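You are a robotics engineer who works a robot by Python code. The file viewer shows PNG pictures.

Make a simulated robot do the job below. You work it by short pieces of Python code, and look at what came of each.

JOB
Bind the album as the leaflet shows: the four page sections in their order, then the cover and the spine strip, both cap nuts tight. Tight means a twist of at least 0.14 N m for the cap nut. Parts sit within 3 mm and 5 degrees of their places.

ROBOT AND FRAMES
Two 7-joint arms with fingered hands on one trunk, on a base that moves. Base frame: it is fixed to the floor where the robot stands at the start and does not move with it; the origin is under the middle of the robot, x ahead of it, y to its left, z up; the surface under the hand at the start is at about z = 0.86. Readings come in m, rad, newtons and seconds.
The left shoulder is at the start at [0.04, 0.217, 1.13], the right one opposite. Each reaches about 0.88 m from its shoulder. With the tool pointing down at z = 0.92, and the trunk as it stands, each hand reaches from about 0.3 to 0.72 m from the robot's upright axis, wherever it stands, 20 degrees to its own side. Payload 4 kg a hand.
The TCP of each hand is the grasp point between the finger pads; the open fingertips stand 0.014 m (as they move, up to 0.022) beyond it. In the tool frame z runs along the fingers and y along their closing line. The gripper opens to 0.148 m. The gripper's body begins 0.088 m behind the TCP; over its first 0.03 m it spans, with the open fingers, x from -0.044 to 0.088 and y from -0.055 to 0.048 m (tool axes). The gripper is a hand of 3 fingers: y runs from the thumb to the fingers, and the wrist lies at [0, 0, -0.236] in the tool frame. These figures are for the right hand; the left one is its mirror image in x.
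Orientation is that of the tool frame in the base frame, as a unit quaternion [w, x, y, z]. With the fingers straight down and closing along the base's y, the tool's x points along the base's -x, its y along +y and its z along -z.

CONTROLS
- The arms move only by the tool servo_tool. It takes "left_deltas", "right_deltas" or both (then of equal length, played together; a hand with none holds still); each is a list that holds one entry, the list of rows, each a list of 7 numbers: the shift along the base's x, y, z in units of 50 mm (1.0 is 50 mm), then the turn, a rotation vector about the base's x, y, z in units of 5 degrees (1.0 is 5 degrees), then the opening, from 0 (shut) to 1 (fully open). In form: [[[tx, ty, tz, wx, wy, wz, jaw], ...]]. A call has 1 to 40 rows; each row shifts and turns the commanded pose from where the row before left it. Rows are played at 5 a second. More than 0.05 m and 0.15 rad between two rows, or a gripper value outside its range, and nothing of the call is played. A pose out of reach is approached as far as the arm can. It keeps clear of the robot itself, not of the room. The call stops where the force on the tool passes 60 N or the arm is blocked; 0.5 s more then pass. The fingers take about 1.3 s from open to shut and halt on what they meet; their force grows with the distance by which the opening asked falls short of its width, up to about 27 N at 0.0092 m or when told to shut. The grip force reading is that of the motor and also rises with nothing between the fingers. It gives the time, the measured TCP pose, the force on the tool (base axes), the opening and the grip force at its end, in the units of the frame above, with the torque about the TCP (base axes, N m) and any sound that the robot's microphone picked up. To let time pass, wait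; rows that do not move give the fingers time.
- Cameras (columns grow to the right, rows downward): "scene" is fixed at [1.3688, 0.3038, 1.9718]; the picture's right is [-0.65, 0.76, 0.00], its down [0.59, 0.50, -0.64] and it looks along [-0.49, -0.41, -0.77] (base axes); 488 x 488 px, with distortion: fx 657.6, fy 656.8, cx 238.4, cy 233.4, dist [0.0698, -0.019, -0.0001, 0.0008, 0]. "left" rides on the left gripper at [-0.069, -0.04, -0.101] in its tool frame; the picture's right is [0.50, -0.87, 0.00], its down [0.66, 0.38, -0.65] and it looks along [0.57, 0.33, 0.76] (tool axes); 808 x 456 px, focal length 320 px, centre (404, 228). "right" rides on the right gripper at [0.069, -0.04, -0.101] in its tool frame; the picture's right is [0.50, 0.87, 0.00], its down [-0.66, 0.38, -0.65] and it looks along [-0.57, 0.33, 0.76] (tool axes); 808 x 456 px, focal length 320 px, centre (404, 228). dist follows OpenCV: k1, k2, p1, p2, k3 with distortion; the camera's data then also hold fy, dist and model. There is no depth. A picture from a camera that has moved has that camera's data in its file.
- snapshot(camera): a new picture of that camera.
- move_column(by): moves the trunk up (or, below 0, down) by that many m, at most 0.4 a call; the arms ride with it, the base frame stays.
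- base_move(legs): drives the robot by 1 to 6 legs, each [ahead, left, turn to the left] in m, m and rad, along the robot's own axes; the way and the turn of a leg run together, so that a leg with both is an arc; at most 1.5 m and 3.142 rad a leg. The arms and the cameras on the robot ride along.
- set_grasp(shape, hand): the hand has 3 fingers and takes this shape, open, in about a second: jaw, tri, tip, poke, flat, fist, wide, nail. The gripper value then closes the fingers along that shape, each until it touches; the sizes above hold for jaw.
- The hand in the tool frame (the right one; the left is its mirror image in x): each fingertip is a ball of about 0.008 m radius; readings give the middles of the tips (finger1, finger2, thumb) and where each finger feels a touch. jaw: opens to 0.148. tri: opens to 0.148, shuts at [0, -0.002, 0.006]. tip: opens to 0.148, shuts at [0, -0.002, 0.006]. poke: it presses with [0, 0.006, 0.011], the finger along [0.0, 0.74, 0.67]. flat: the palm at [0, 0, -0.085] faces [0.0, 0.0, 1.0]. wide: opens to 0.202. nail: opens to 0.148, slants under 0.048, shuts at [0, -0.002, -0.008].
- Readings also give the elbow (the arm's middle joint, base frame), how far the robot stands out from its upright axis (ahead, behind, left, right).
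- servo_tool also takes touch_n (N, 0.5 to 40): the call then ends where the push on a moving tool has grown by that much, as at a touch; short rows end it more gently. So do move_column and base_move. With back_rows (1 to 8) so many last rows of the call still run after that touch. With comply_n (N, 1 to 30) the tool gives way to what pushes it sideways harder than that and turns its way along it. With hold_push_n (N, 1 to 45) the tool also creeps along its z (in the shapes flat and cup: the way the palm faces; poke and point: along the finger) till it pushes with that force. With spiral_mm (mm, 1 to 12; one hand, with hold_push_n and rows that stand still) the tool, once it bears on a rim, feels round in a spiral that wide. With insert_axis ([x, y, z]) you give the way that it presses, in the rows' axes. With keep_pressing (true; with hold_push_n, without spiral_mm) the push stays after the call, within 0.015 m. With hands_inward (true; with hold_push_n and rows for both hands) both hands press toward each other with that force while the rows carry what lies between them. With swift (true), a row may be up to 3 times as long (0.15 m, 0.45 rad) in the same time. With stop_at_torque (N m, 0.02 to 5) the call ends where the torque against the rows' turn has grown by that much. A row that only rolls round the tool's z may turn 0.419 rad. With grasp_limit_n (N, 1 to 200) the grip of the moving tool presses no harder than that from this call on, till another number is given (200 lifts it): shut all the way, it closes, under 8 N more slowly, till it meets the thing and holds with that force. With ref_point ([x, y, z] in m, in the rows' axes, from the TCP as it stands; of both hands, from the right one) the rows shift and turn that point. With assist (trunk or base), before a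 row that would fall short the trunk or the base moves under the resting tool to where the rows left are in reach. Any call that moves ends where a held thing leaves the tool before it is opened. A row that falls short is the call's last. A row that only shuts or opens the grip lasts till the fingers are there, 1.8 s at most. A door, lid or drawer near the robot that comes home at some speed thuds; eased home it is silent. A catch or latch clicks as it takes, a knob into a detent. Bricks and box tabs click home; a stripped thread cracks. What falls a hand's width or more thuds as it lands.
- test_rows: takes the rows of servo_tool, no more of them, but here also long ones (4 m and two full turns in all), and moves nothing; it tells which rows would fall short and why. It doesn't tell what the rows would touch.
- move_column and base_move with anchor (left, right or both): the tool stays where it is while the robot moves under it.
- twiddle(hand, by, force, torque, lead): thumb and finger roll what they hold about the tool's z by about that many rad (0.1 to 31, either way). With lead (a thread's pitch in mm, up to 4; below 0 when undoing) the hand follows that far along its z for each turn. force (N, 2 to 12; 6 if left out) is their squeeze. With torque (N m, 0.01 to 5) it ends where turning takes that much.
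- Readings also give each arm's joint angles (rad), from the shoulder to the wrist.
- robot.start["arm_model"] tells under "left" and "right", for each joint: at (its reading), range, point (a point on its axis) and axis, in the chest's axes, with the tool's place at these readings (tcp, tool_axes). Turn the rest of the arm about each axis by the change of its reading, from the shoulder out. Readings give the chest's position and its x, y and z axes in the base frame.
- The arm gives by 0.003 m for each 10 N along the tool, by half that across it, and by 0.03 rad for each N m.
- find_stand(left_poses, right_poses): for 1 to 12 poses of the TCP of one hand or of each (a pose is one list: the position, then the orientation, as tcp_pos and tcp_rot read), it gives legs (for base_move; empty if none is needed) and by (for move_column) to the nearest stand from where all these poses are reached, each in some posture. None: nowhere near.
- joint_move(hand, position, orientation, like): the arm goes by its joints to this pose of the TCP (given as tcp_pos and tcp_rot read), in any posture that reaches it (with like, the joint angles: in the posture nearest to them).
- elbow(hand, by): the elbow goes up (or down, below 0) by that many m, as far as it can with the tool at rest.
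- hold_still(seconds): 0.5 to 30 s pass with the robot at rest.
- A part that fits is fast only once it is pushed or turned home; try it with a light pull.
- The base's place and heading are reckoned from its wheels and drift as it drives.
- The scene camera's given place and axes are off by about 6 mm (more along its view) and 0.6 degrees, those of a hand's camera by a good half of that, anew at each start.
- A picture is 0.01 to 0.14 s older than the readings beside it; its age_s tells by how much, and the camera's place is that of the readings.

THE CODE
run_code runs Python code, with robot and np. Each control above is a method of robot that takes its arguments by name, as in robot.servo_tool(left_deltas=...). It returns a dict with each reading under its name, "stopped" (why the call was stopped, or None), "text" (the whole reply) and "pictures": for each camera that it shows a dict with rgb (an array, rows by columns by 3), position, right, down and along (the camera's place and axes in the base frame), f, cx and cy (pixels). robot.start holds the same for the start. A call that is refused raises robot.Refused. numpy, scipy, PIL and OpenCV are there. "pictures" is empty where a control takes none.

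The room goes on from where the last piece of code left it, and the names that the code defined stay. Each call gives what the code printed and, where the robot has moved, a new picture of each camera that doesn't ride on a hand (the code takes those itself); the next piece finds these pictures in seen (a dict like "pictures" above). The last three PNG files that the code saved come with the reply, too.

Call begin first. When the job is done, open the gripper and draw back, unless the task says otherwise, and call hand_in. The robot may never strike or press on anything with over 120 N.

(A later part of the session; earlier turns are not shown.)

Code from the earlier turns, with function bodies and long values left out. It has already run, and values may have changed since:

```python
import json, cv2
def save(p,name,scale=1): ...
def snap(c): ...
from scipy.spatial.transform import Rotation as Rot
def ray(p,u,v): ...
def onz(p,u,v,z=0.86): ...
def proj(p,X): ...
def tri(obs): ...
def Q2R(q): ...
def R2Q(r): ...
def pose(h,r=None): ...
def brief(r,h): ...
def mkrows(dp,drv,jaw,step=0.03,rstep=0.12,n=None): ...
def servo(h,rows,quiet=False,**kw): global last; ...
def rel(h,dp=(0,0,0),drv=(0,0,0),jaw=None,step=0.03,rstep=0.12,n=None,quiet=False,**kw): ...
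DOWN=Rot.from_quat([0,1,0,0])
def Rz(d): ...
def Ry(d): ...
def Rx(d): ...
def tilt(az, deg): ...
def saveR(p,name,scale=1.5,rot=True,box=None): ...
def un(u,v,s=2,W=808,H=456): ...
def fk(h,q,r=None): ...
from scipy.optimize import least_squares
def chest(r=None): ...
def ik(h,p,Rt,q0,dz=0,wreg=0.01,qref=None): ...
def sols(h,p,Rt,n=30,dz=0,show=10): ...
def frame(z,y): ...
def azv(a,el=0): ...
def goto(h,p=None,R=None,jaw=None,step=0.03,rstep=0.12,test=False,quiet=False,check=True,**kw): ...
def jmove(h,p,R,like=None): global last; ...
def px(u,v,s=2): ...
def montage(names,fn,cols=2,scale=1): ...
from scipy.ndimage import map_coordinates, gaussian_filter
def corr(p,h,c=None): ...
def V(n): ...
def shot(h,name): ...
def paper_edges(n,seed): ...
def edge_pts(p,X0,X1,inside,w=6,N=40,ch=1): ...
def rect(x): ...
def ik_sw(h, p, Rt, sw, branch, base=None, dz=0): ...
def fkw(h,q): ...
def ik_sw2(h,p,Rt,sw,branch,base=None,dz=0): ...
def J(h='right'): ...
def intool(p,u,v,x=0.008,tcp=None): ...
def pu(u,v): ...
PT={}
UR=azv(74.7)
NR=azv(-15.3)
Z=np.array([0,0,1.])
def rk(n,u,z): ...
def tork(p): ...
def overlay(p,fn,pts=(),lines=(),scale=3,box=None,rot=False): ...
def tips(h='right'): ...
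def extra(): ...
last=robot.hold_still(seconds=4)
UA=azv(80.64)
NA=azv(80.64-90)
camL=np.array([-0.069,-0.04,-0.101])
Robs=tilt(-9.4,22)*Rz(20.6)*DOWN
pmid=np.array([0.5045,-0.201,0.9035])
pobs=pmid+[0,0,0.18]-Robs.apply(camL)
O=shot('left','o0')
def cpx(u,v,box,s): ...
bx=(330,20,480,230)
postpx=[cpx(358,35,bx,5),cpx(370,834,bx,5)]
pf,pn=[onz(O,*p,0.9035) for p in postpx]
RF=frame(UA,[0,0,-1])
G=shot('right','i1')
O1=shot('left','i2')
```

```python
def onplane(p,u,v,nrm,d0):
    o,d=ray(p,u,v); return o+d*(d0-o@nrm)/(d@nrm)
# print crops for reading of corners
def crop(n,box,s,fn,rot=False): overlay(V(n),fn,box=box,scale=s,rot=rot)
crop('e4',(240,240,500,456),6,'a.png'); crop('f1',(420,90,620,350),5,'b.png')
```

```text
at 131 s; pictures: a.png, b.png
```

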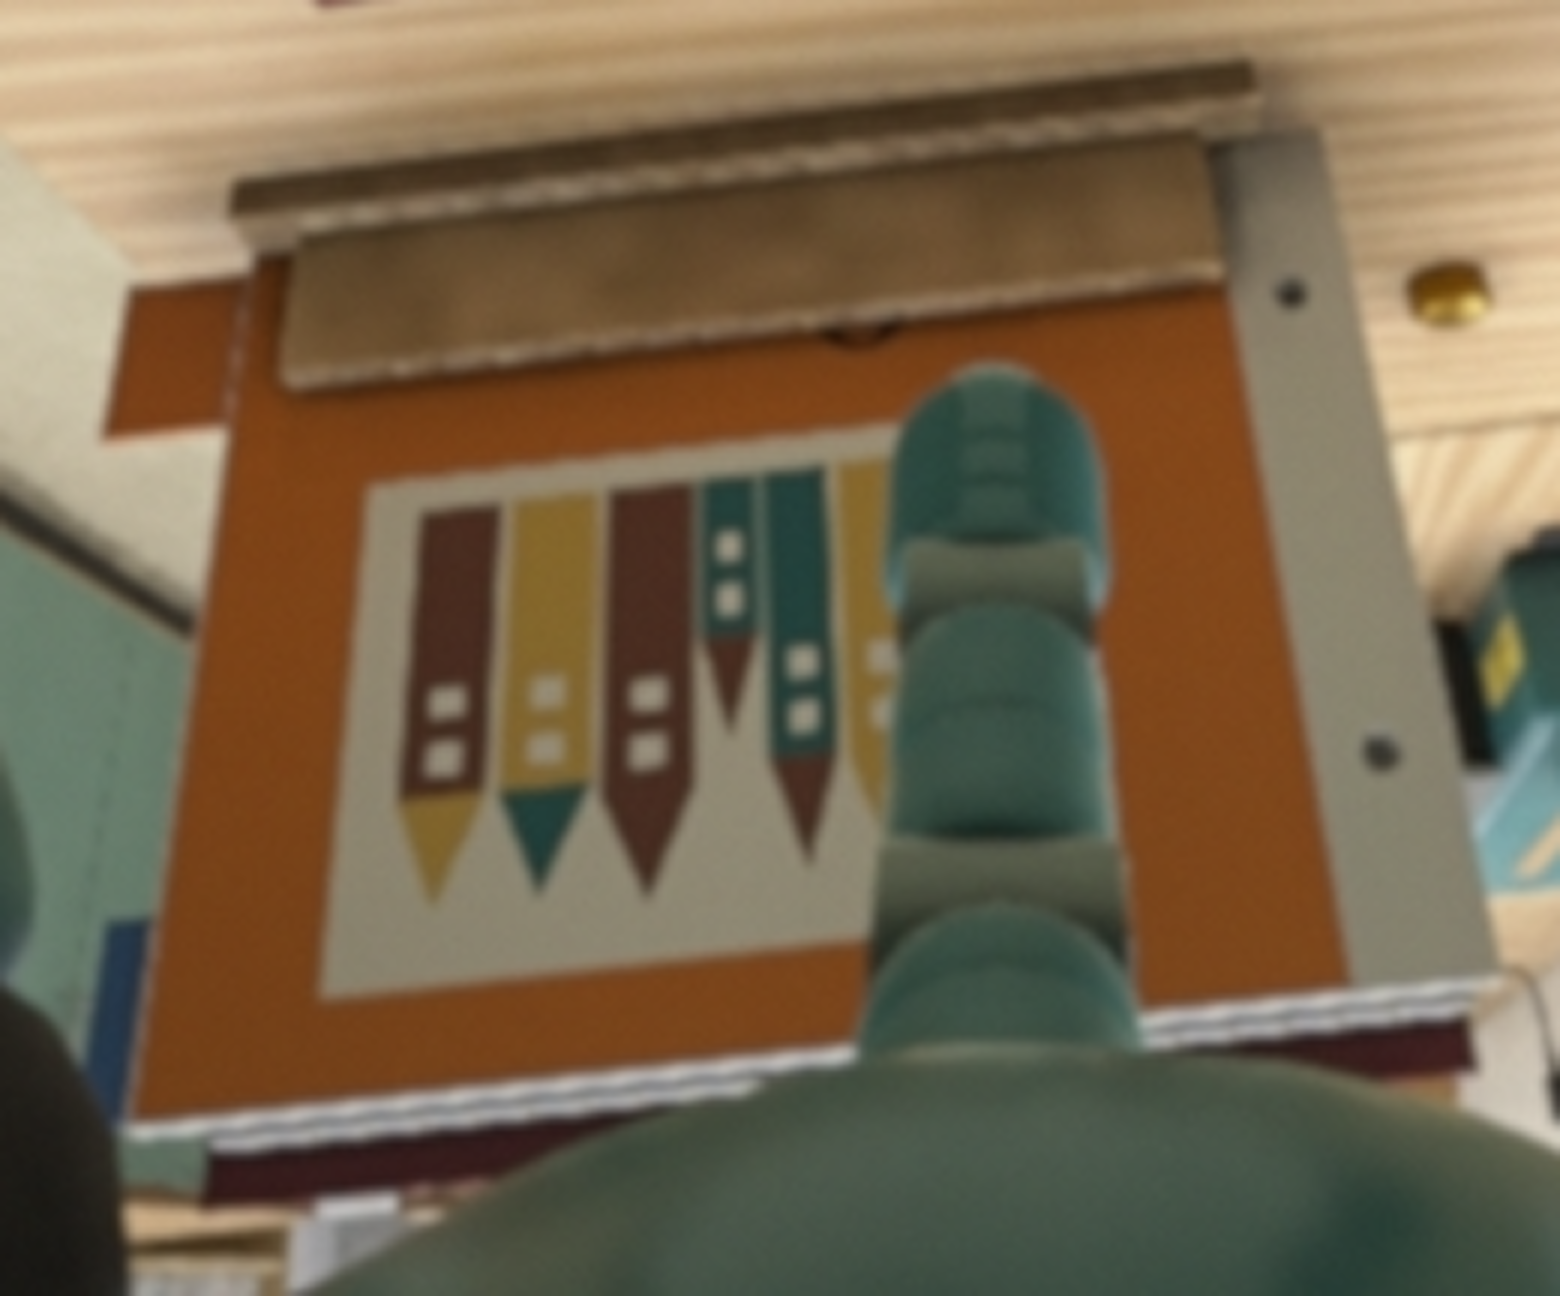

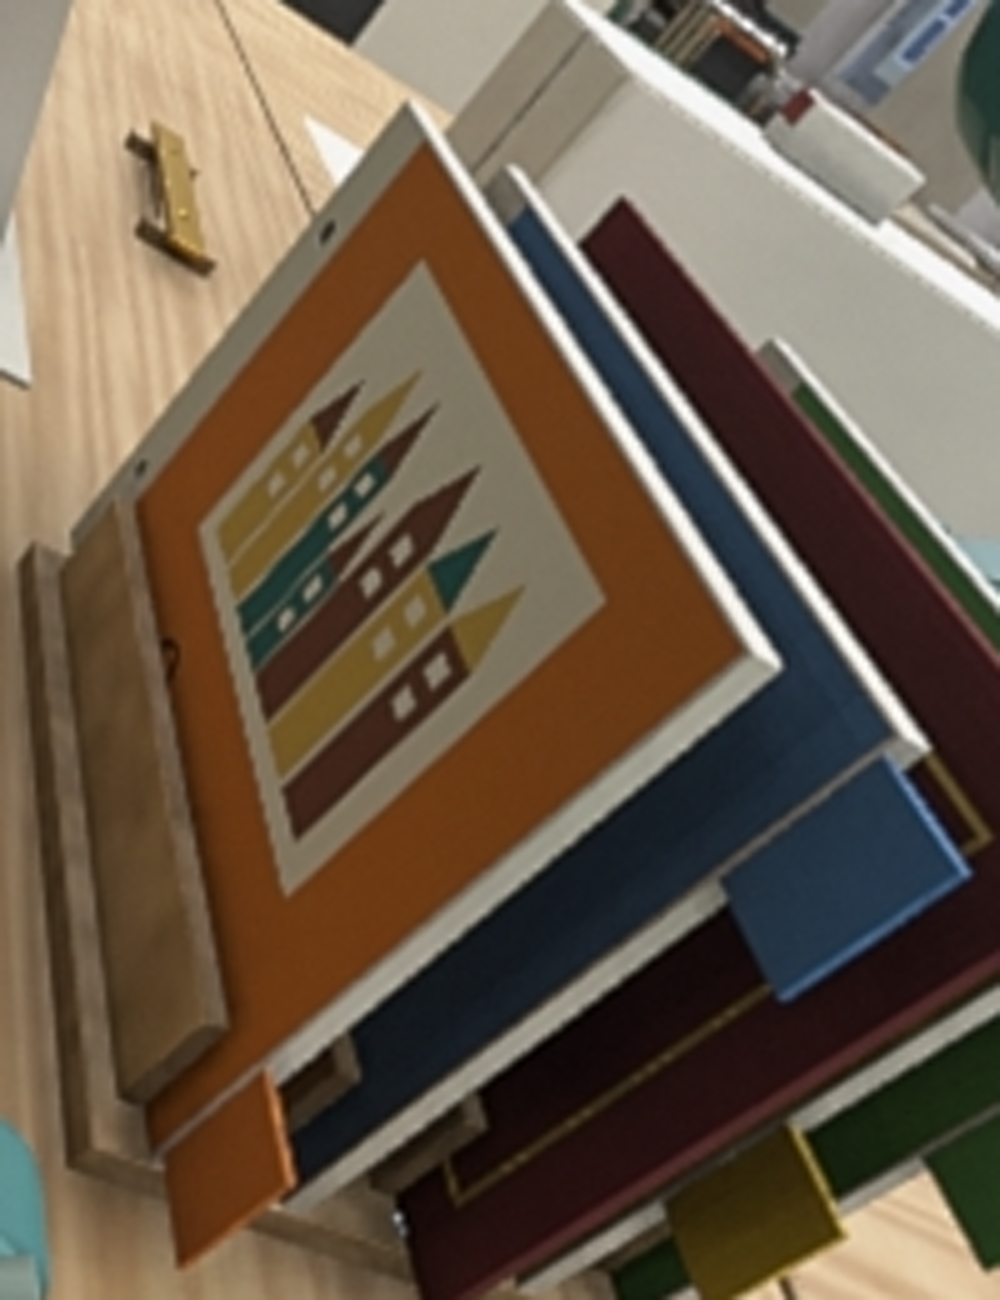

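```python
M4=np.float32([[0,-0.074],[0.21,-0.074],[0.21,0.074],[0,0.074]])
H1=cv2.getPerspectiveTransform(np.float32([[250,258],[1320,130],[1502,972],[128,1122]]),M4)
H2=cv2.getPerspectiveTransform(np.float32([[152,1158],[72,535],[408,100],[752,652]]),M4)
print(cv2.perspectiveTransform(np.float32([[[1290,293],[1381,752],[367,487],[320,999],[1350,985],[130,290],[105,440]]]),H1))
print(cv2.perspectiveTransform(np.float32([[[140,467],[327,232],[287,897],[606,601],[424,260],[197,527]]]),H2))
E4=V('e4');b4=(240,240,500,456)
for uv in ([250,258],[1320,130],[1502,972],[128,1122],[1290,293],[1381,752]): print(tork(onplane(E4,*cpx(*uv,b4,6),NR,0.7097)))
```

```text
[[[ 0.1983 -0.0406]
  [ 0.1985  0.0408]
  [ 0.0279 -0.0239]
  [ 0.0282  0.0598]
  [ 0.1872  0.0735]
  [-0.0233 -0.0701]
  [-0.0229 -0.0391]]]
[[[ 0.2017 -0.0406]
  [ 0.2     0.0404]
  [ 0.029  -0.0237]
  [ 0.029   0.0587]
  [ 0.1514  0.0588]
  [ 0.1531 -0.0247]]]
[ 0.7097 -0.3042  0.8714]
[ 0.7097 -0.0942  0.8713]
[ 0.7097 -0.0943  1.0163]
[ 0.7097 -0.3045  1.0155]
[ 0.7097 -0.106   0.904 ]
[ 0.7097 -0.1058  0.9837]
at 131 s; pictures: none, as the robot has not moved
```

```python
SEC=dict(L=0.21,W=0.0725,hx=0.1985,t=0.006)
B0=np.array([[0,1,0],[0,0,1],[1,0,0]],float)  # columns: X->tool z, Y->tool x, Z->tool y
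def secpts(x,P,tcp):
    tp,tR=tcp; M=Rot.from_rotvec(x[3:]).as_matrix()@B0
    return tp+tR.apply(np.atleast_2d(P)@M.T+x[:3])
def fitsec(p,pts,lines=(),x0=None,extra_obs=()):
    x0=np.array([0,-0.0065,-0.045,0,0,0]) if x0 is None else x0
    tcp=p['tcpR']
    def f(x):
        r=[(proj(p,secpts(x,P,tcp))[0]-uv) for P,uv in pts]
        for (A_,B_),uv in lines:
            a,b=proj(p,secpts(x,[A_,B_],tcp)); d=(b-a)/np.linalg.norm(b-a); r.append([(np.array(uv)-a)@[-d[1],d[0]]])
        r.append((x-x0)/np.array([.01,.002,.02,.2,.2,.1])*0.3)
        return np.concatenate(r)
    s=least_squares(f,x0,x_scale=[.001]*3+[.01]*3); print('fit',s.x[:3],np.degrees(s.x[3:]),'res',np.round(s.fun[:-6],1)); return s.x
W=SEC['W']
G=V('i1')
xs=fitsec(G,[([0.21,W,0],px(888,36)),([0,-W,0],px(601,868)),([0.0285,0.058,0],px(1053,116)),([0.0285,-0.0233,0],px(738,566)),([0.152,0.058,0],px(885,84))],
  [(([0,-W,0],[0,W,0]),px(1292,0)),(([0,-W,0],[0,W,0]),px(1000,385)),(([0.21,W,0],[0,W,0]),px(1092,0)),(([0.21,W,0],[0.21,-W,0]),px(760,270))])
def secbox(x,tcp,S=None):
    S=S or SEC; c=[[0,-S['W'],0],[S['L'],-S['W'],0],[S['L'],S['W'],0],[0,S['W'],0]]; P=secpts(x,c,tcp); return [(P[i],P[(i+1)%4]) for i in range(4)]
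def holes(x,tcp,S=None):
    S=S or SEC; return secpts(x,[[S['hx'],0.04,0],[S['hx'],-0.04,0]],tcp)
print(holes(xs,pose('right')))
def want(x,mid,pitch,az,roll=0,S=None):
    # tool pose that puts the holes' middle (top face) at mid, section pitched down by pitch
    S=S or SEC
    X=azv(az,-pitch); Y=azv(az-90); Y=Rot.from_rotvec(X*np.radians(roll)).apply(Y); Mw=np.c_[X,Y,np.cross(X,Y)]
    M=Rot.from_rotvec(x[3:]).as_matrix()@B0
    tR=Rot.from_matrix(Mw@M.T); tp=np.array(mid)-tR.apply(M@[S['hx'],0,0]+x[:3]); return tp,tR
pm=(pf+pn)/2
tp,tR=want(xs,pm+[0,0,0.016],3,80.6); print(tp,tR.apply([0,0,1]),tR.apply([1,0,0]))
```

```text
fit [ 0.0113 -0.0071 -0.0478] [-1.8856 -9.0752  1.1732] res [-1.2  0.2  0.5  1.3 -0.1  0.7  1.6  0.2  2.  -0.5 -1.9  4.1  0.2 -0.9]
[[ 0.505  -0.3707  0.9995]
 [ 0.425  -0.3696  1.0013]]
[ 0.4786 -0.3469  0.9217] [ 0.3165  0.9484 -0.0173] [ 0.9484 -0.316   0.026 ]
at 131 s; pictures: none, as the robot has not moved
```

```python
last=robot.elbow(hand='right',by=0.07); J()
tp,tR=want(xs,pm+[0,0,0.019],3,80.6)
goto('right',tp-UA*0.10+Z*0.012,tR,step=0.015,rstep=0.06); J()
goto('right',tp,tR,step=0.012,touch_n=3); J(); extra()
G=shot('right','i3');O1=shot('left','i4')
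overlay(G,'a.png',scale=2,lines=secbox(xs,pose('right')));overlay(O1,'b.png',list(holes(xs,pose('right'))),scale=2)
```

```text
[1.538, 1.115, -2.039, 2.278, -1.138, -0.517, -0.476] [0.4124, -1.0113, 1.1119] tips [[0.0044, 0.0054, 0.0039], [-0.0061, 0.0051, 0.0029], [0.0, -0.0116, 0.0045]]
right t 134.8 pos [0.4618, -0.4463, 0.9365] q [-0.691, 0.706, -0.107, 0.115] F [-0.2, 0.1, -2.1] T [-0.07, -0.01, 0.03] w 0.0087 gf 26.9 stop None
[1.424, 0.803, -2.075, 2.21, -0.642, -0.929, -0.773] [0.459, -0.9099, 1.0664] tips [[0.0044, 0.0054, 0.0039], [-0.0061, 0.0051, 0.0029], [0.0, -0.0116, 0.0045]]
right t 140.1 pos [0.4786, -0.3479, 0.9263] q [-0.69, 0.705, -0.104, 0.123] F [-0.1, -0.4, -1.8] T [-0.09, 0.01, 0.03] w 0.0087 gf 27.0 stop None
[1.398, 0.536, -2.002, 1.96, -0.527, -0.937, -0.782] [0.4693, -0.8139, 1.0525] tips [[0.0044, 0.0054, 0.0039], [-0.0061, 0.0051, 0.0029], [0.0, -0.0116, 0.0045]]
['right_touch: [-, -, [-0.0002, -0.0072, 0.0037]]']
at 140 s; pictures: scene, a.png, b.png
```

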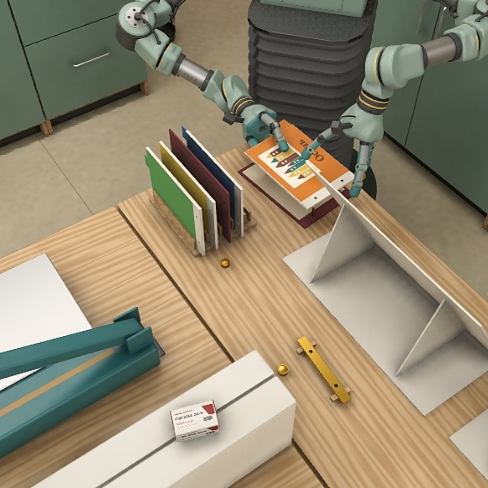

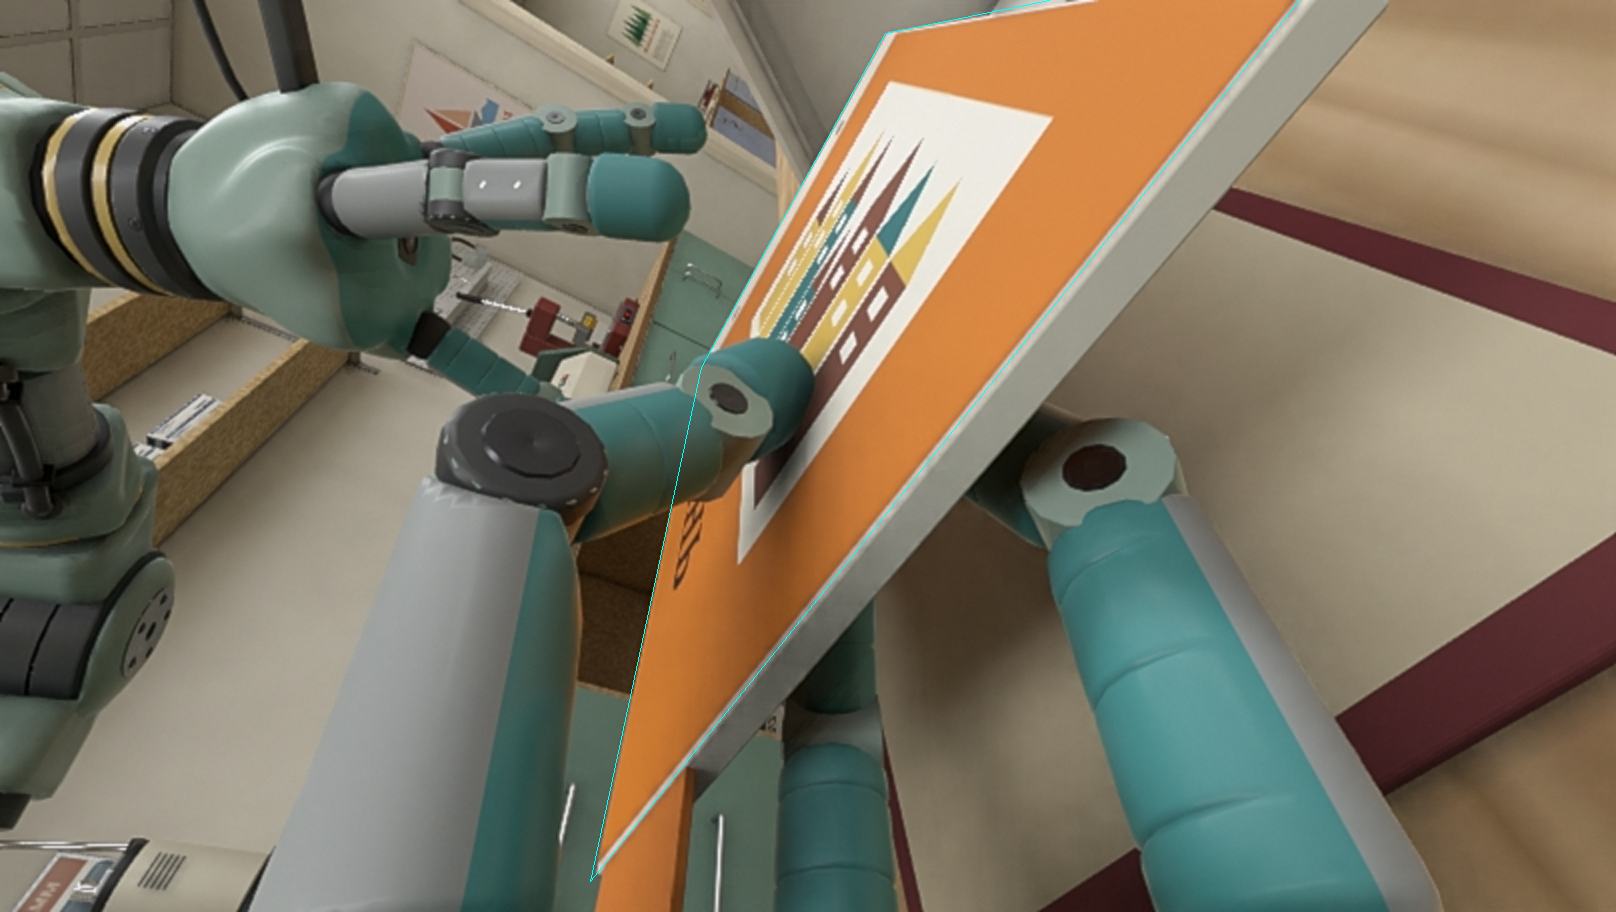

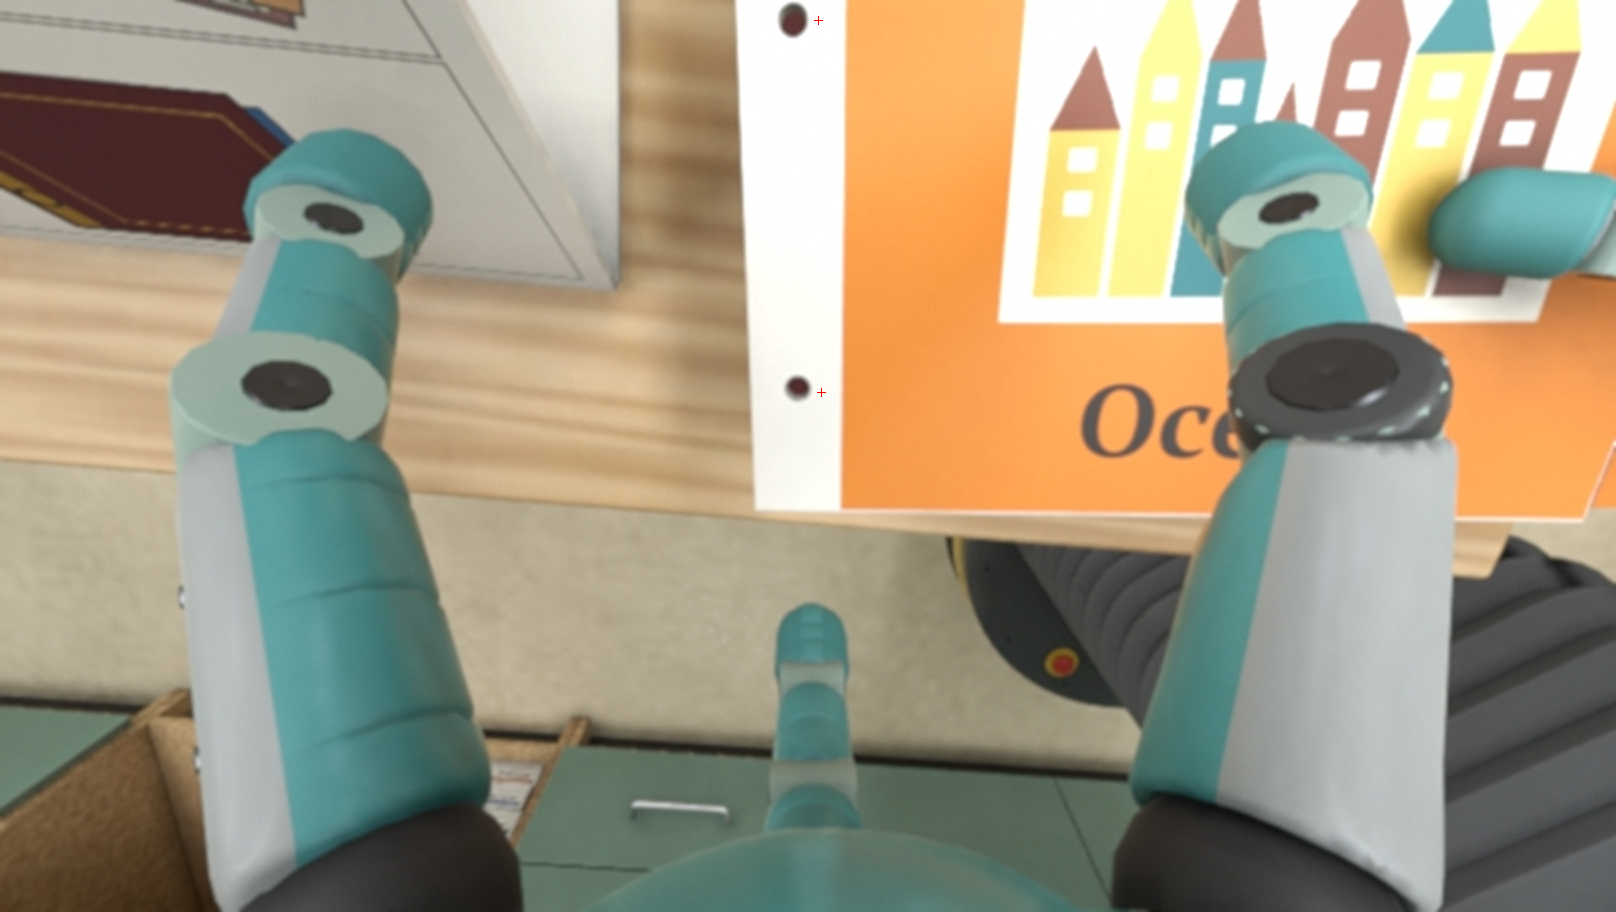

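```python
def hp(p):
    g=cv2.cvtColor(p['rgb'],cv2.COLOR_RGB2GRAY).astype(np.float32); g=np.log(g+20)
    return gaussian_filter(g,0.8)-gaussian_filter(g,5)
def regshift(ref,new,box=(222,90,345,235)):
    m=np.zeros((456,808),np.uint8); m[box[1]:box[3],box[0]:box[2]]=255
    w=np.eye(2,3,dtype=np.float32)
    cc,w=cv2.findTransformECC(hp(ref),hp(new),w,cv2.MOTION_TRANSLATION,(3,100,1e-5),m,1)
    return w[:,2].astype(float),cc
def regcam(ref,new,box=(222,90,345,235)):
    s,cc=regshift(ref,new,box); c=np.array([(box[0]+box[2])/2,(box[1]+box[3])/2])
    d=onz(ref,*c,0.862)-onz(ref,*(c+s),0.862)
    q=dict(ref); q['rgb']=new['rgb']; q['position']=ref['position']+d; q['tcpR']=new['tcpR']
    print('reg',s,'cc %.2f'%cc); return q
def findhole(p,uv,r=13,frac=0.8,bright=False):
    g=p['rgb'].astype(float).mean(2); u,v=uv
    for it in range(3):
        yy,xx=np.mgrid[0:456,0:808]; rr=np.hypot(xx-u,yy-v); m=rr<r
        bg=np.percentile(g[(rr<r+1)&(rr>r-3)],60)
        w=np.clip((bg*0.93-g)/(bg*0.2),0,1)*m
        u,v=(w*xx).sum()/w.sum(),(w*yy).sum()/w.sum()
    return (u,v),2*np.sqrt(w.sum()/np.pi)
def holepos(q,hf,hn,roll=0.0):
    o,d1=ray(q,*hf);o,d2=ray(q,*hn)
    f=lambda z:np.linalg.norm((o+d1*(z+roll-o[2])/d1[2])-(o+d2*(z-roll-o[2])/d2[2]))-0.08
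    from scipy.optimize import brentq
    z=brentq(f,0.8,1.0); return o+d1*(z+roll-o[2])/d1[2],o+d2*(z-roll-o[2])/d2[2]
Oref=O
pf,pn=holepos(Oref,*postpx); pm=(pf+pn)/2; print('posts',pf,pn)
def azof(d): return np.degrees(np.arctan2(d[1],d[0]))
def measure(name,guess,**kw):
    q=regcam(Oref,shot('left',name))
    (hf,d1),(hn,d2)=findhole(q,guess[0],**kw),findhole(q,guess[1],**kw)
    a,b=holepos(q,hf,hn); m=(a+b)/2; e=m-pm; da=azof(a-b)-azof(pf-pn)
    print('holes px',np.round(hf,1),np.round(hn,1),'dia %.1f %.1f'%(d1,d2),'err n,u,z mm',np.round(np.array([e@NA,e@UA,e[2]])*1000,2),'yaw %.2f'%da)
    return q,m,da,(hf,hn)
q,m,da,hpx=measure('i5',[px(793,20),px(798,388)])
```

```text
posts [ 0.5459 -0.2066  0.9004] [ 0.467  -0.1935  0.9004]
reg [ 1.0114 -1.3352] cc 0.96
holes px [396.1   9.5] [398.4 193.7] dia 17.2 13.2 err n,u,z mm [ 0.1   3.14 22.91] yaw -0.43
at 140 s; pictures: none, as the robot has not moved
```

```python
def adj(pt,dp,yaw=0,pitch=0,roll=0,h='right',n=None,step=0.004,**kw):
    # move the point pt (riding with the tool) by dp, turning about it; pitch>0 lowers the far end
    rv=np.radians(yaw)*Z-np.radians(pitch)*NA+np.radians(roll)*UA
    tp,_=pose(h); d=np.array(dp)+Rot.from_rotvec(rv).apply(tp-pt)-(tp-pt)
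    return rel(h,d,rv,step=step,rstep=0.03,n=n,**kw)
def gpx(q,m): return [proj(q,m+NA*0.04)[0],proj(q,m-NA*0.04)[0]]
tgt=pm+Z*0.010
adj(m,tgt-m,yaw=-da,touch_n=2)
q,m,da,hpx=measure('i6',gpx(Oref,tgt))
overlay(q,'a.png',[pf,pn],scale=5,box=(340,0,470,230))
```

```text
right t 141.3 pos [0.4813, -0.3507, 0.9131] q [-0.691, 0.706, -0.102, 0.12] F [-0.8, 0.0, -1.2] T [-0.07, 0.05, -0.01] w 0.0087 gf 26.6 stop None
reg [ 0.7526 -1.2684] cc 0.97
holes px [403.2  15.7] [405.2 187. ] dia 16.0 12.4 err n,u,z mm [ 1.   -0.33 10.63] yaw -0.09
at 141 s; pictures: scene, a.png
```

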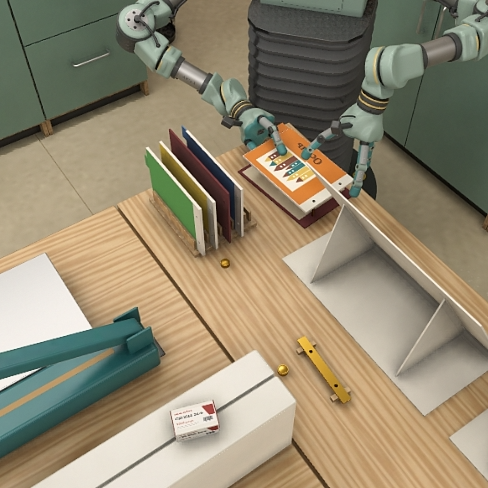

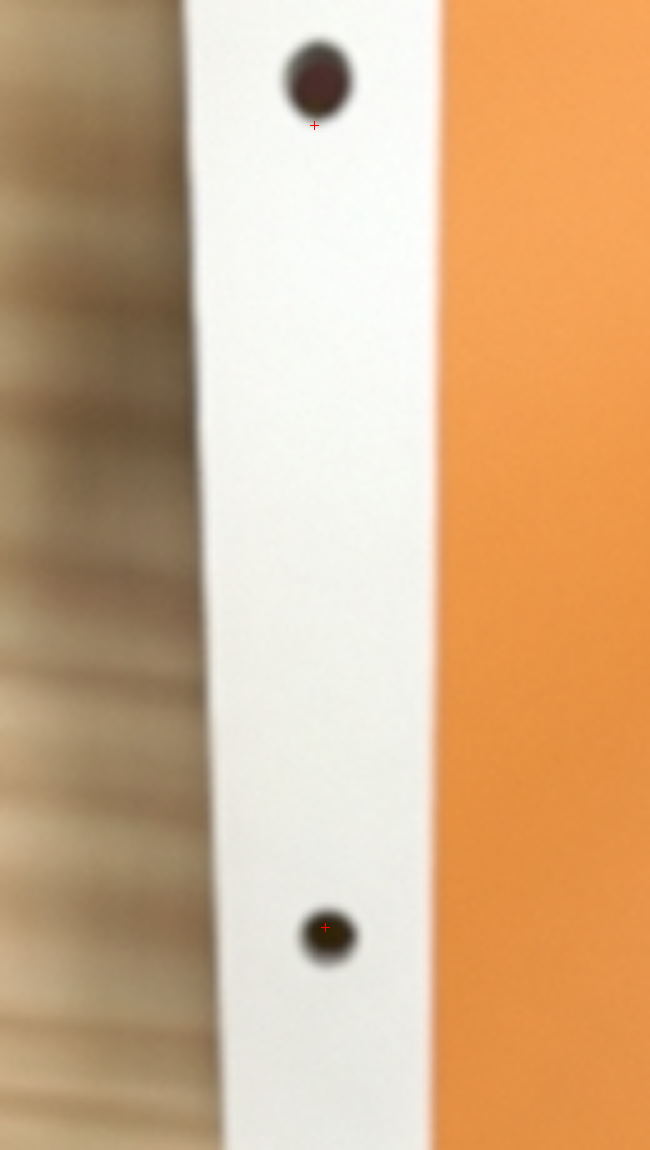

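```python
tgt=pm+Z*0.0075
adj(m,tgt-m,yaw=-da,pitch=1.2,touch_n=2)
q,m,da,hpx=measure('i7',gpx(Oref,tgt))
overlay(q,'a.png',[pf,pn],scale=5,box=(340,0,470,230))
```

```text
right t 142.1 pos [0.478, -0.3496, 0.9126] q [-0.684, 0.712, -0.101, 0.121] F [0.9, 0.0, -1.0] T [-0.1, 0.0, -0.01] w 0.0087 gf 27.4 stop None
reg [ 0.8186 -1.3106] cc 0.97
holes px [401.7  20.5] [404.5 188. ] dia 15.5 12.2 err n,u,z mm [-0.2   0.28  7.7 ] yaw 0.13
at 142 s; pictures: scene, a.png
```

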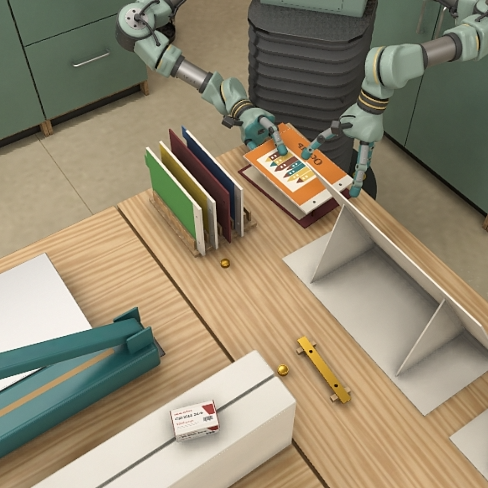

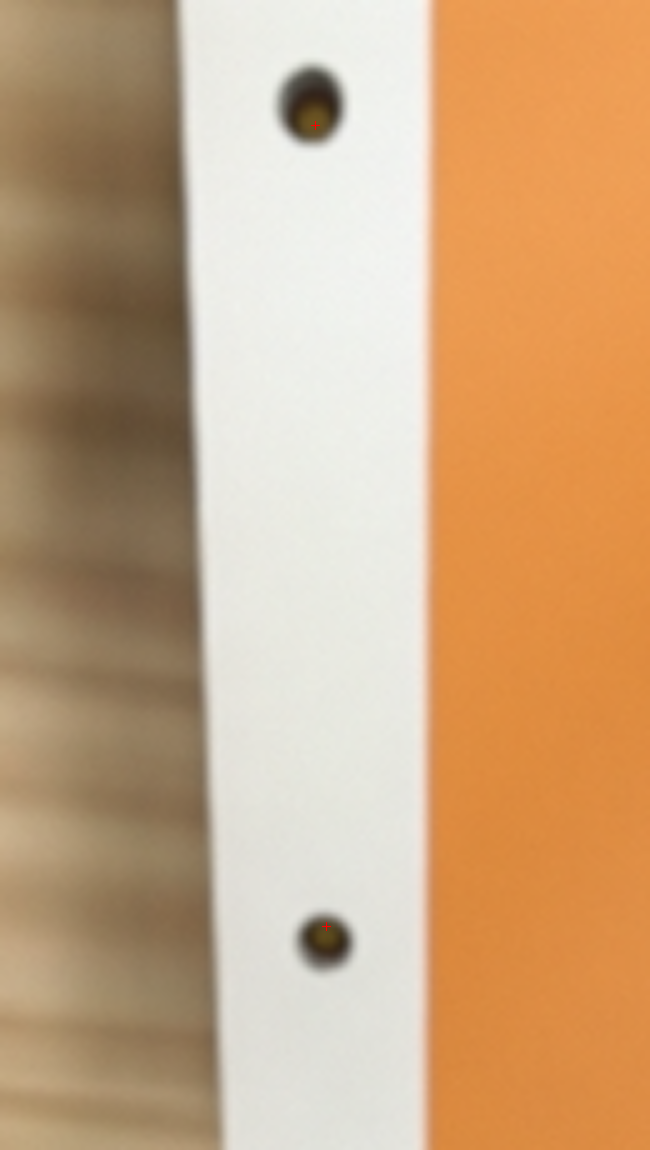

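```python
tgt=pm+Z*(-0.0015)
adj(m,tgt-m,pitch=2.2,step=0.001,n=8,touch_n=2); extra()
q,m2,da,hpx=measure('i8',gpx(Oref,tgt))
G=shot('right','i9')
overlay(q,'a.png',[pf,pn],scale=5,box=(340,0,470,230));overlay(G,'b.png',scale=2,lines=secbox(xs,pose('right')))
```

```text
right t 144.0 pos [0.4807, -0.3507, 0.9085] q [-0.67, 0.725, -0.101, 0.12] F [-0.6, 0.7, -1.2] T [-0.03, 0.01, 0.03] w 0.0087 gf 26.9 stop None
['right_touch: [-, -, [-0.0003, -0.0071, 0.0034]]']
reg [ 0.9157 -1.2959] cc 0.97
holes px [402.6  24.3] [405.6 183.9] dia 15.3 12.3 err n,u,z mm [ 0.37 -0.21 -1.06] yaw 0.35
at 144 s; pictures: scene, a.png, b.png
```

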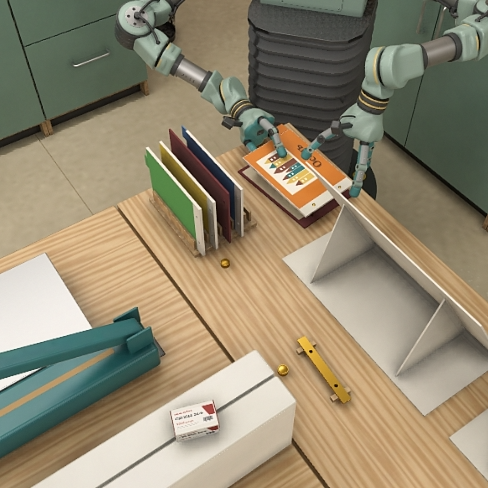

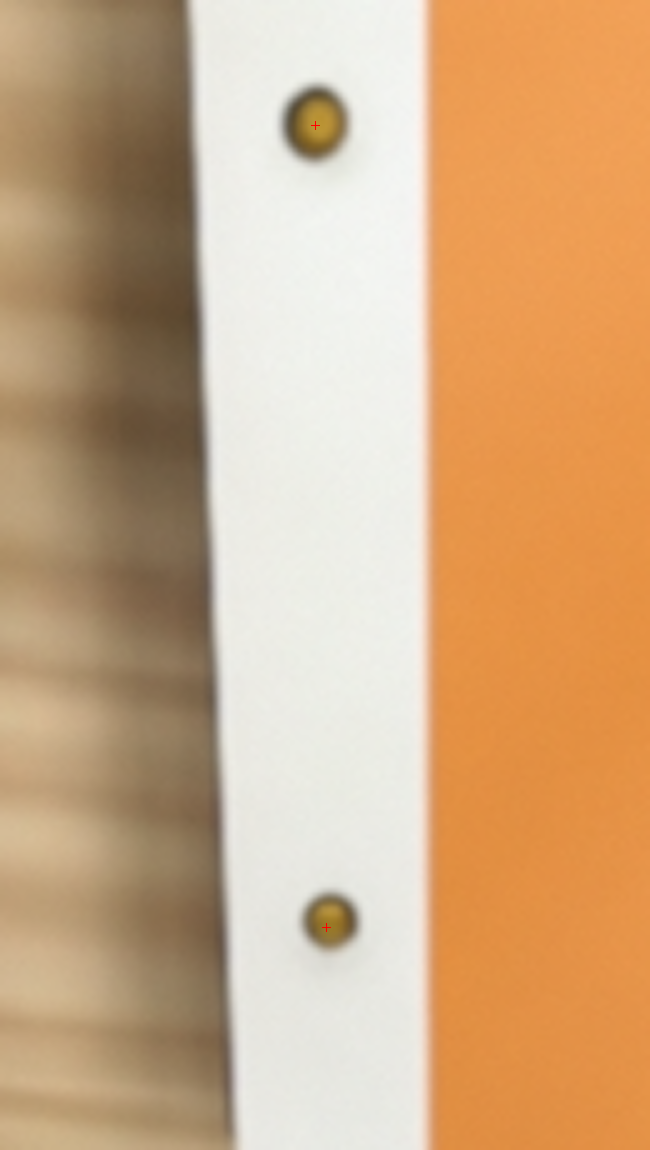

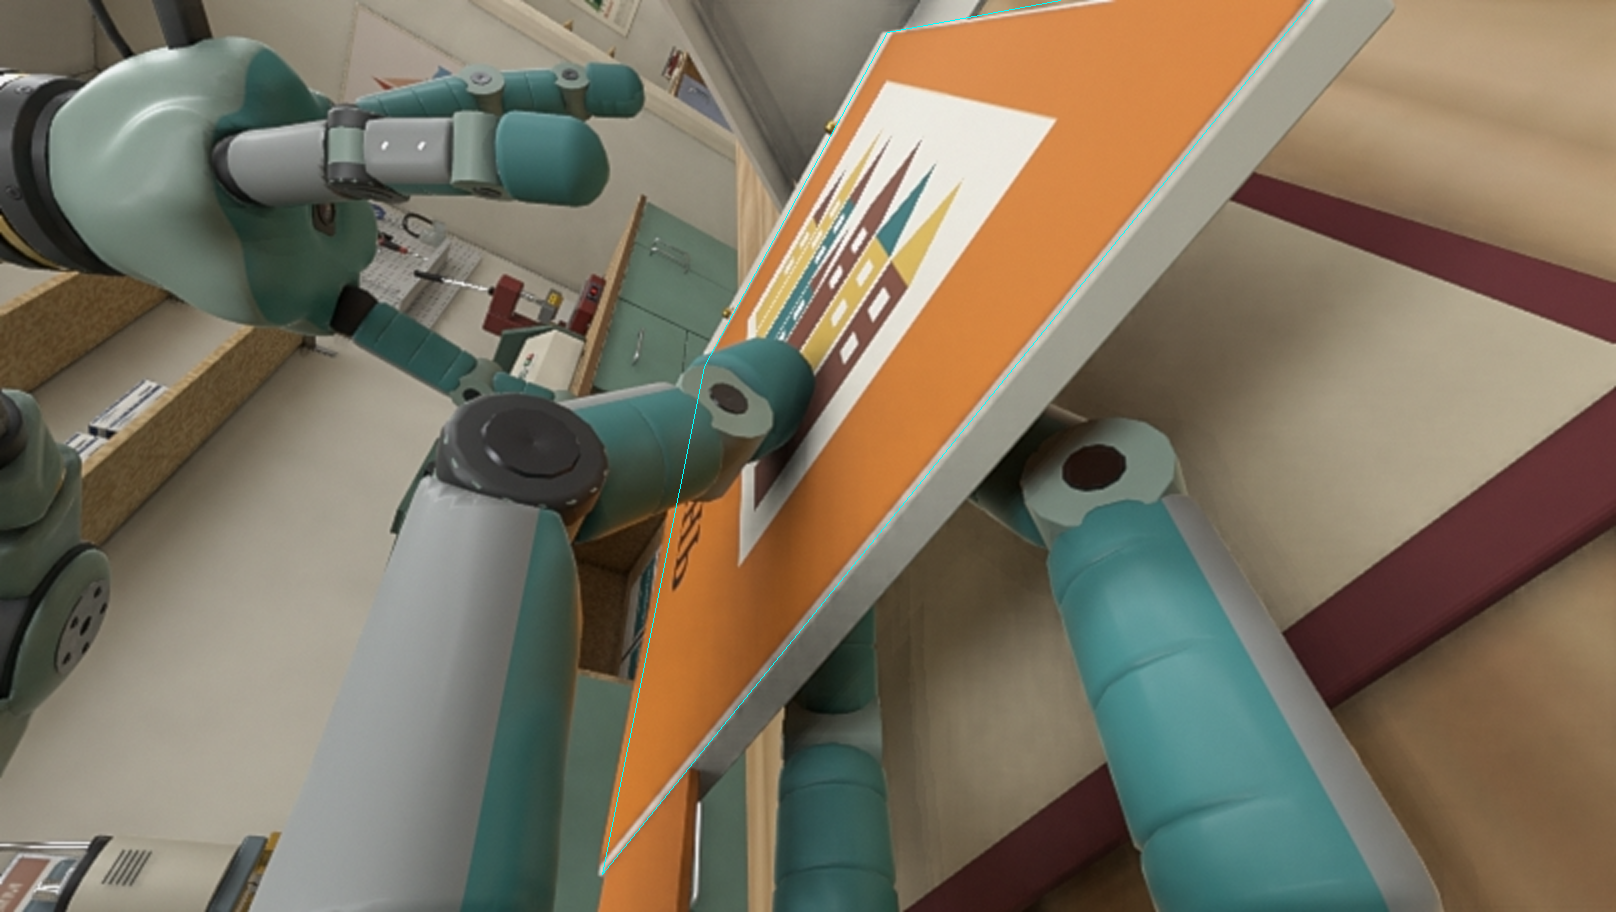

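```python
adj(m2,Z*(-0.008),pitch=1.3,n=8,touch_n=3); extra()
rel('right',jaw=0.14,n=1); rel('right',n=2); extra(); J()
q=regcam(Oref,shot('left','j1'));G=shot('right','j2')
overlay(q,'a.png',[pf,pn],scale=2);overlay(G,'b.png',scale=2)
```

```text
right t 145.9 pos [0.4793, -0.35, 0.9038] q [-0.663, 0.732, -0.099, 0.12] F [0.2, 0.9, -1.5] T [-0.05, 0.02, 0.01] w 0.0087 gf 27.0 stop None
['right_touch: [-, -, [0.0001, -0.0067, 0.0033]]']
right t 147.1 pos [0.4797, -0.3502, 0.904] q [-0.663, 0.733, -0.099, 0.12] F [0.4, -0.8, -2.0] T [-0.03, 0.0, -0.02] w 0.0189 gf 0.0 stop None
right t 147.8 pos [0.4798, -0.3502, 0.904] q [-0.663, 0.733, -0.099, 0.12] F [-0.4, -0.6, -2.7] T [0.0, 0.0, -0.01] w 0.0186 gf 0.1 stop None
['left_mean force: [0.2, -0.02, -0.28]', 'right_mean force: [0.08, -0.49, -1.83]', 'right_touch: [[0.0088, 0.0007, 0.0061], [-0.0109, 0.0004, 0.0036], -]']
[1.415, 0.532, -2.04, 1.946, -0.485, -0.89, -0.822] [0.4721, -0.813, 1.0572] tips [[0.0093, 0.0077, 0.0047], [-0.0109, 0.0074, 0.0028], [0.0, -0.0156, 0.0045]]
reg [ 0.871  -1.2152] cc 0.97
at 148 s; pictures: scene, a.png, b.png
```

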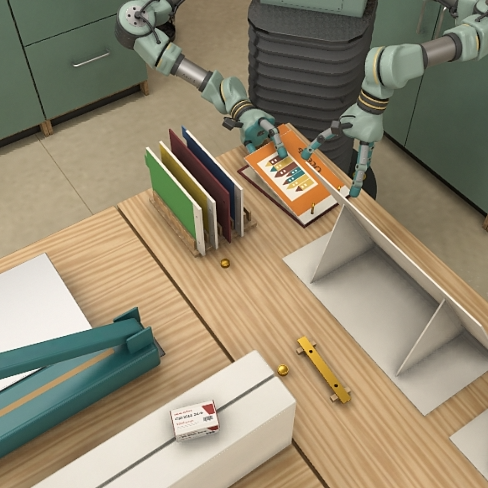

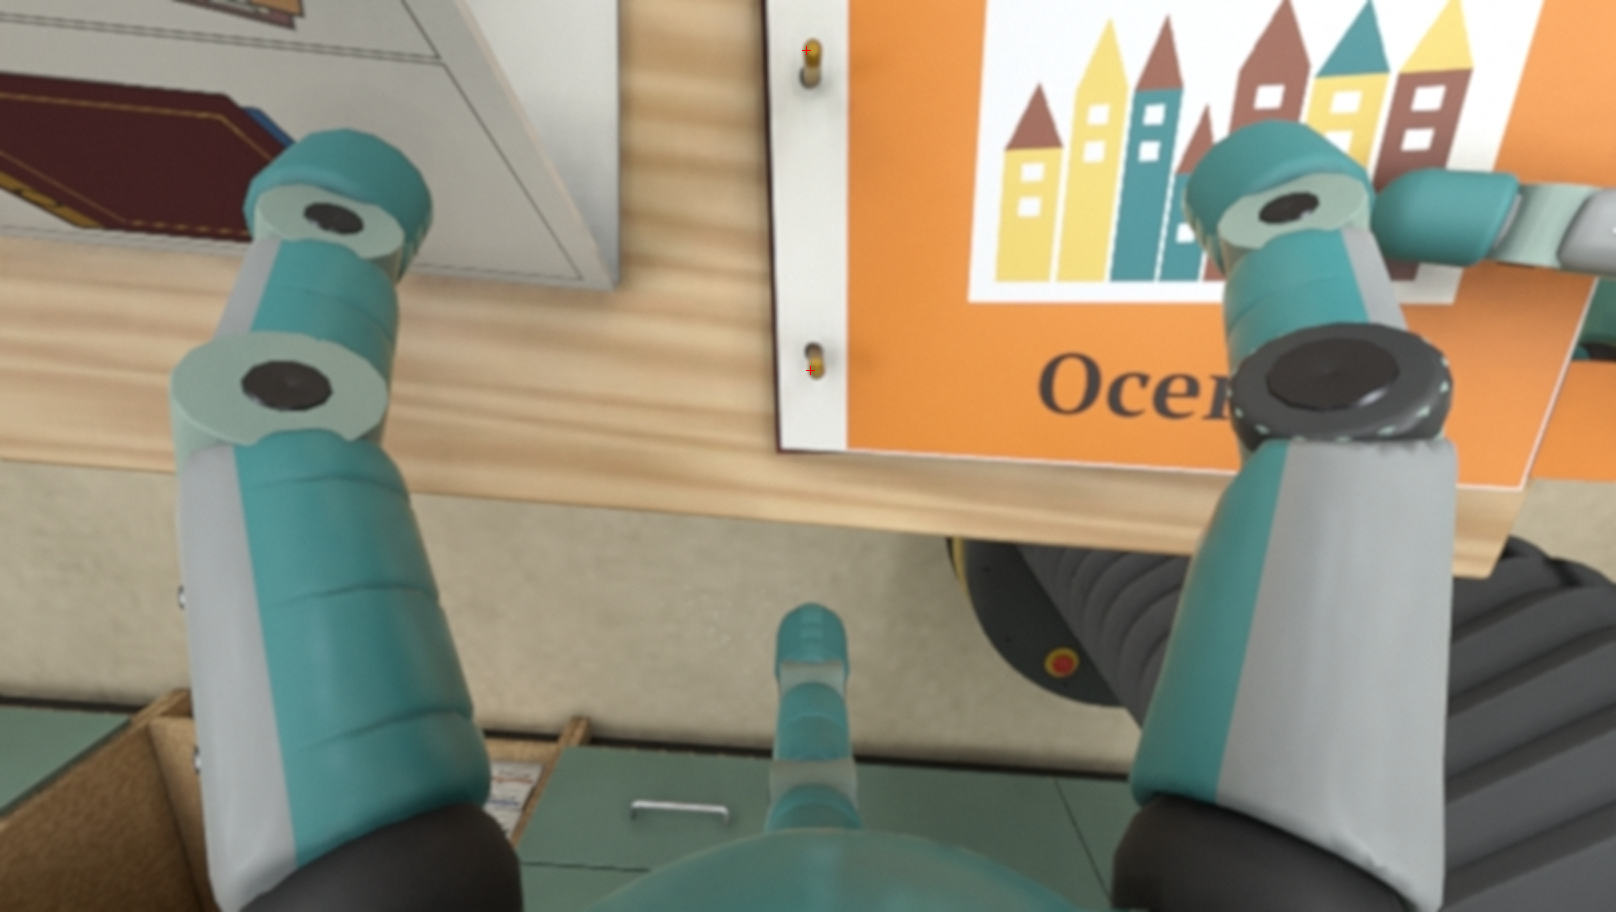

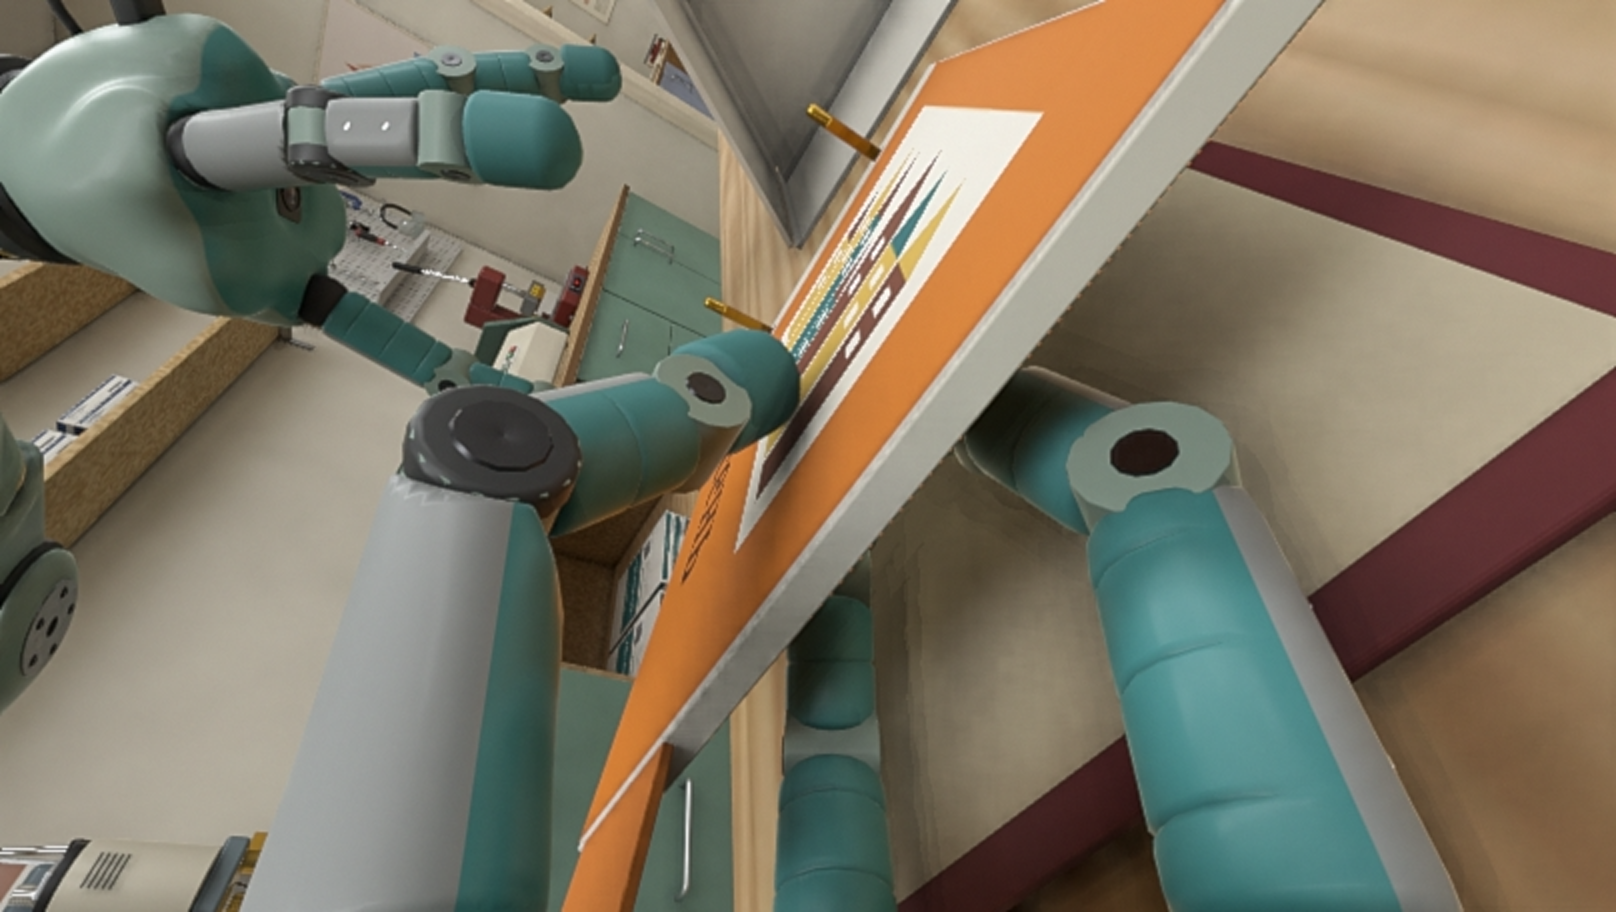

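```python
def rows_lin(dp,j0,j1,n,drv=(0,0,0)):
    rows=mkrows(np.array(dp,float),np.array(drv,float),j0,n=n)
    for i,r in enumerate(rows): r[6]=float(j0+(j1-j0)*(i+1)/n)
    return rows
servo('right',rows_lin(-UA*0.02,0.14,0.26,5),touch_n=4); extra()
q=regcam(Oref,shot('left','j3'));G=shot('right','j4')
overlay(q,'a.png',[pf,pn],scale=2);overlay(G,'b.png',scale=2)
```

```text
right t 149.4 pos [0.4751, -0.3698, 0.903] q [-0.663, 0.732, -0.099, 0.119] F [0.5, 0.4, -0.5] T [-0.02, -0.03, 0.0] w 0.0409 gf 0.1 stop None
['right_touch: [[0.027, 0.0087, 0.0067], [-0.0236, 0.0071, 0.0063], -]']
reg [ 0.6608 -1.3025] cc 0.97
at 149 s; pictures: scene, a.png, b.png
```

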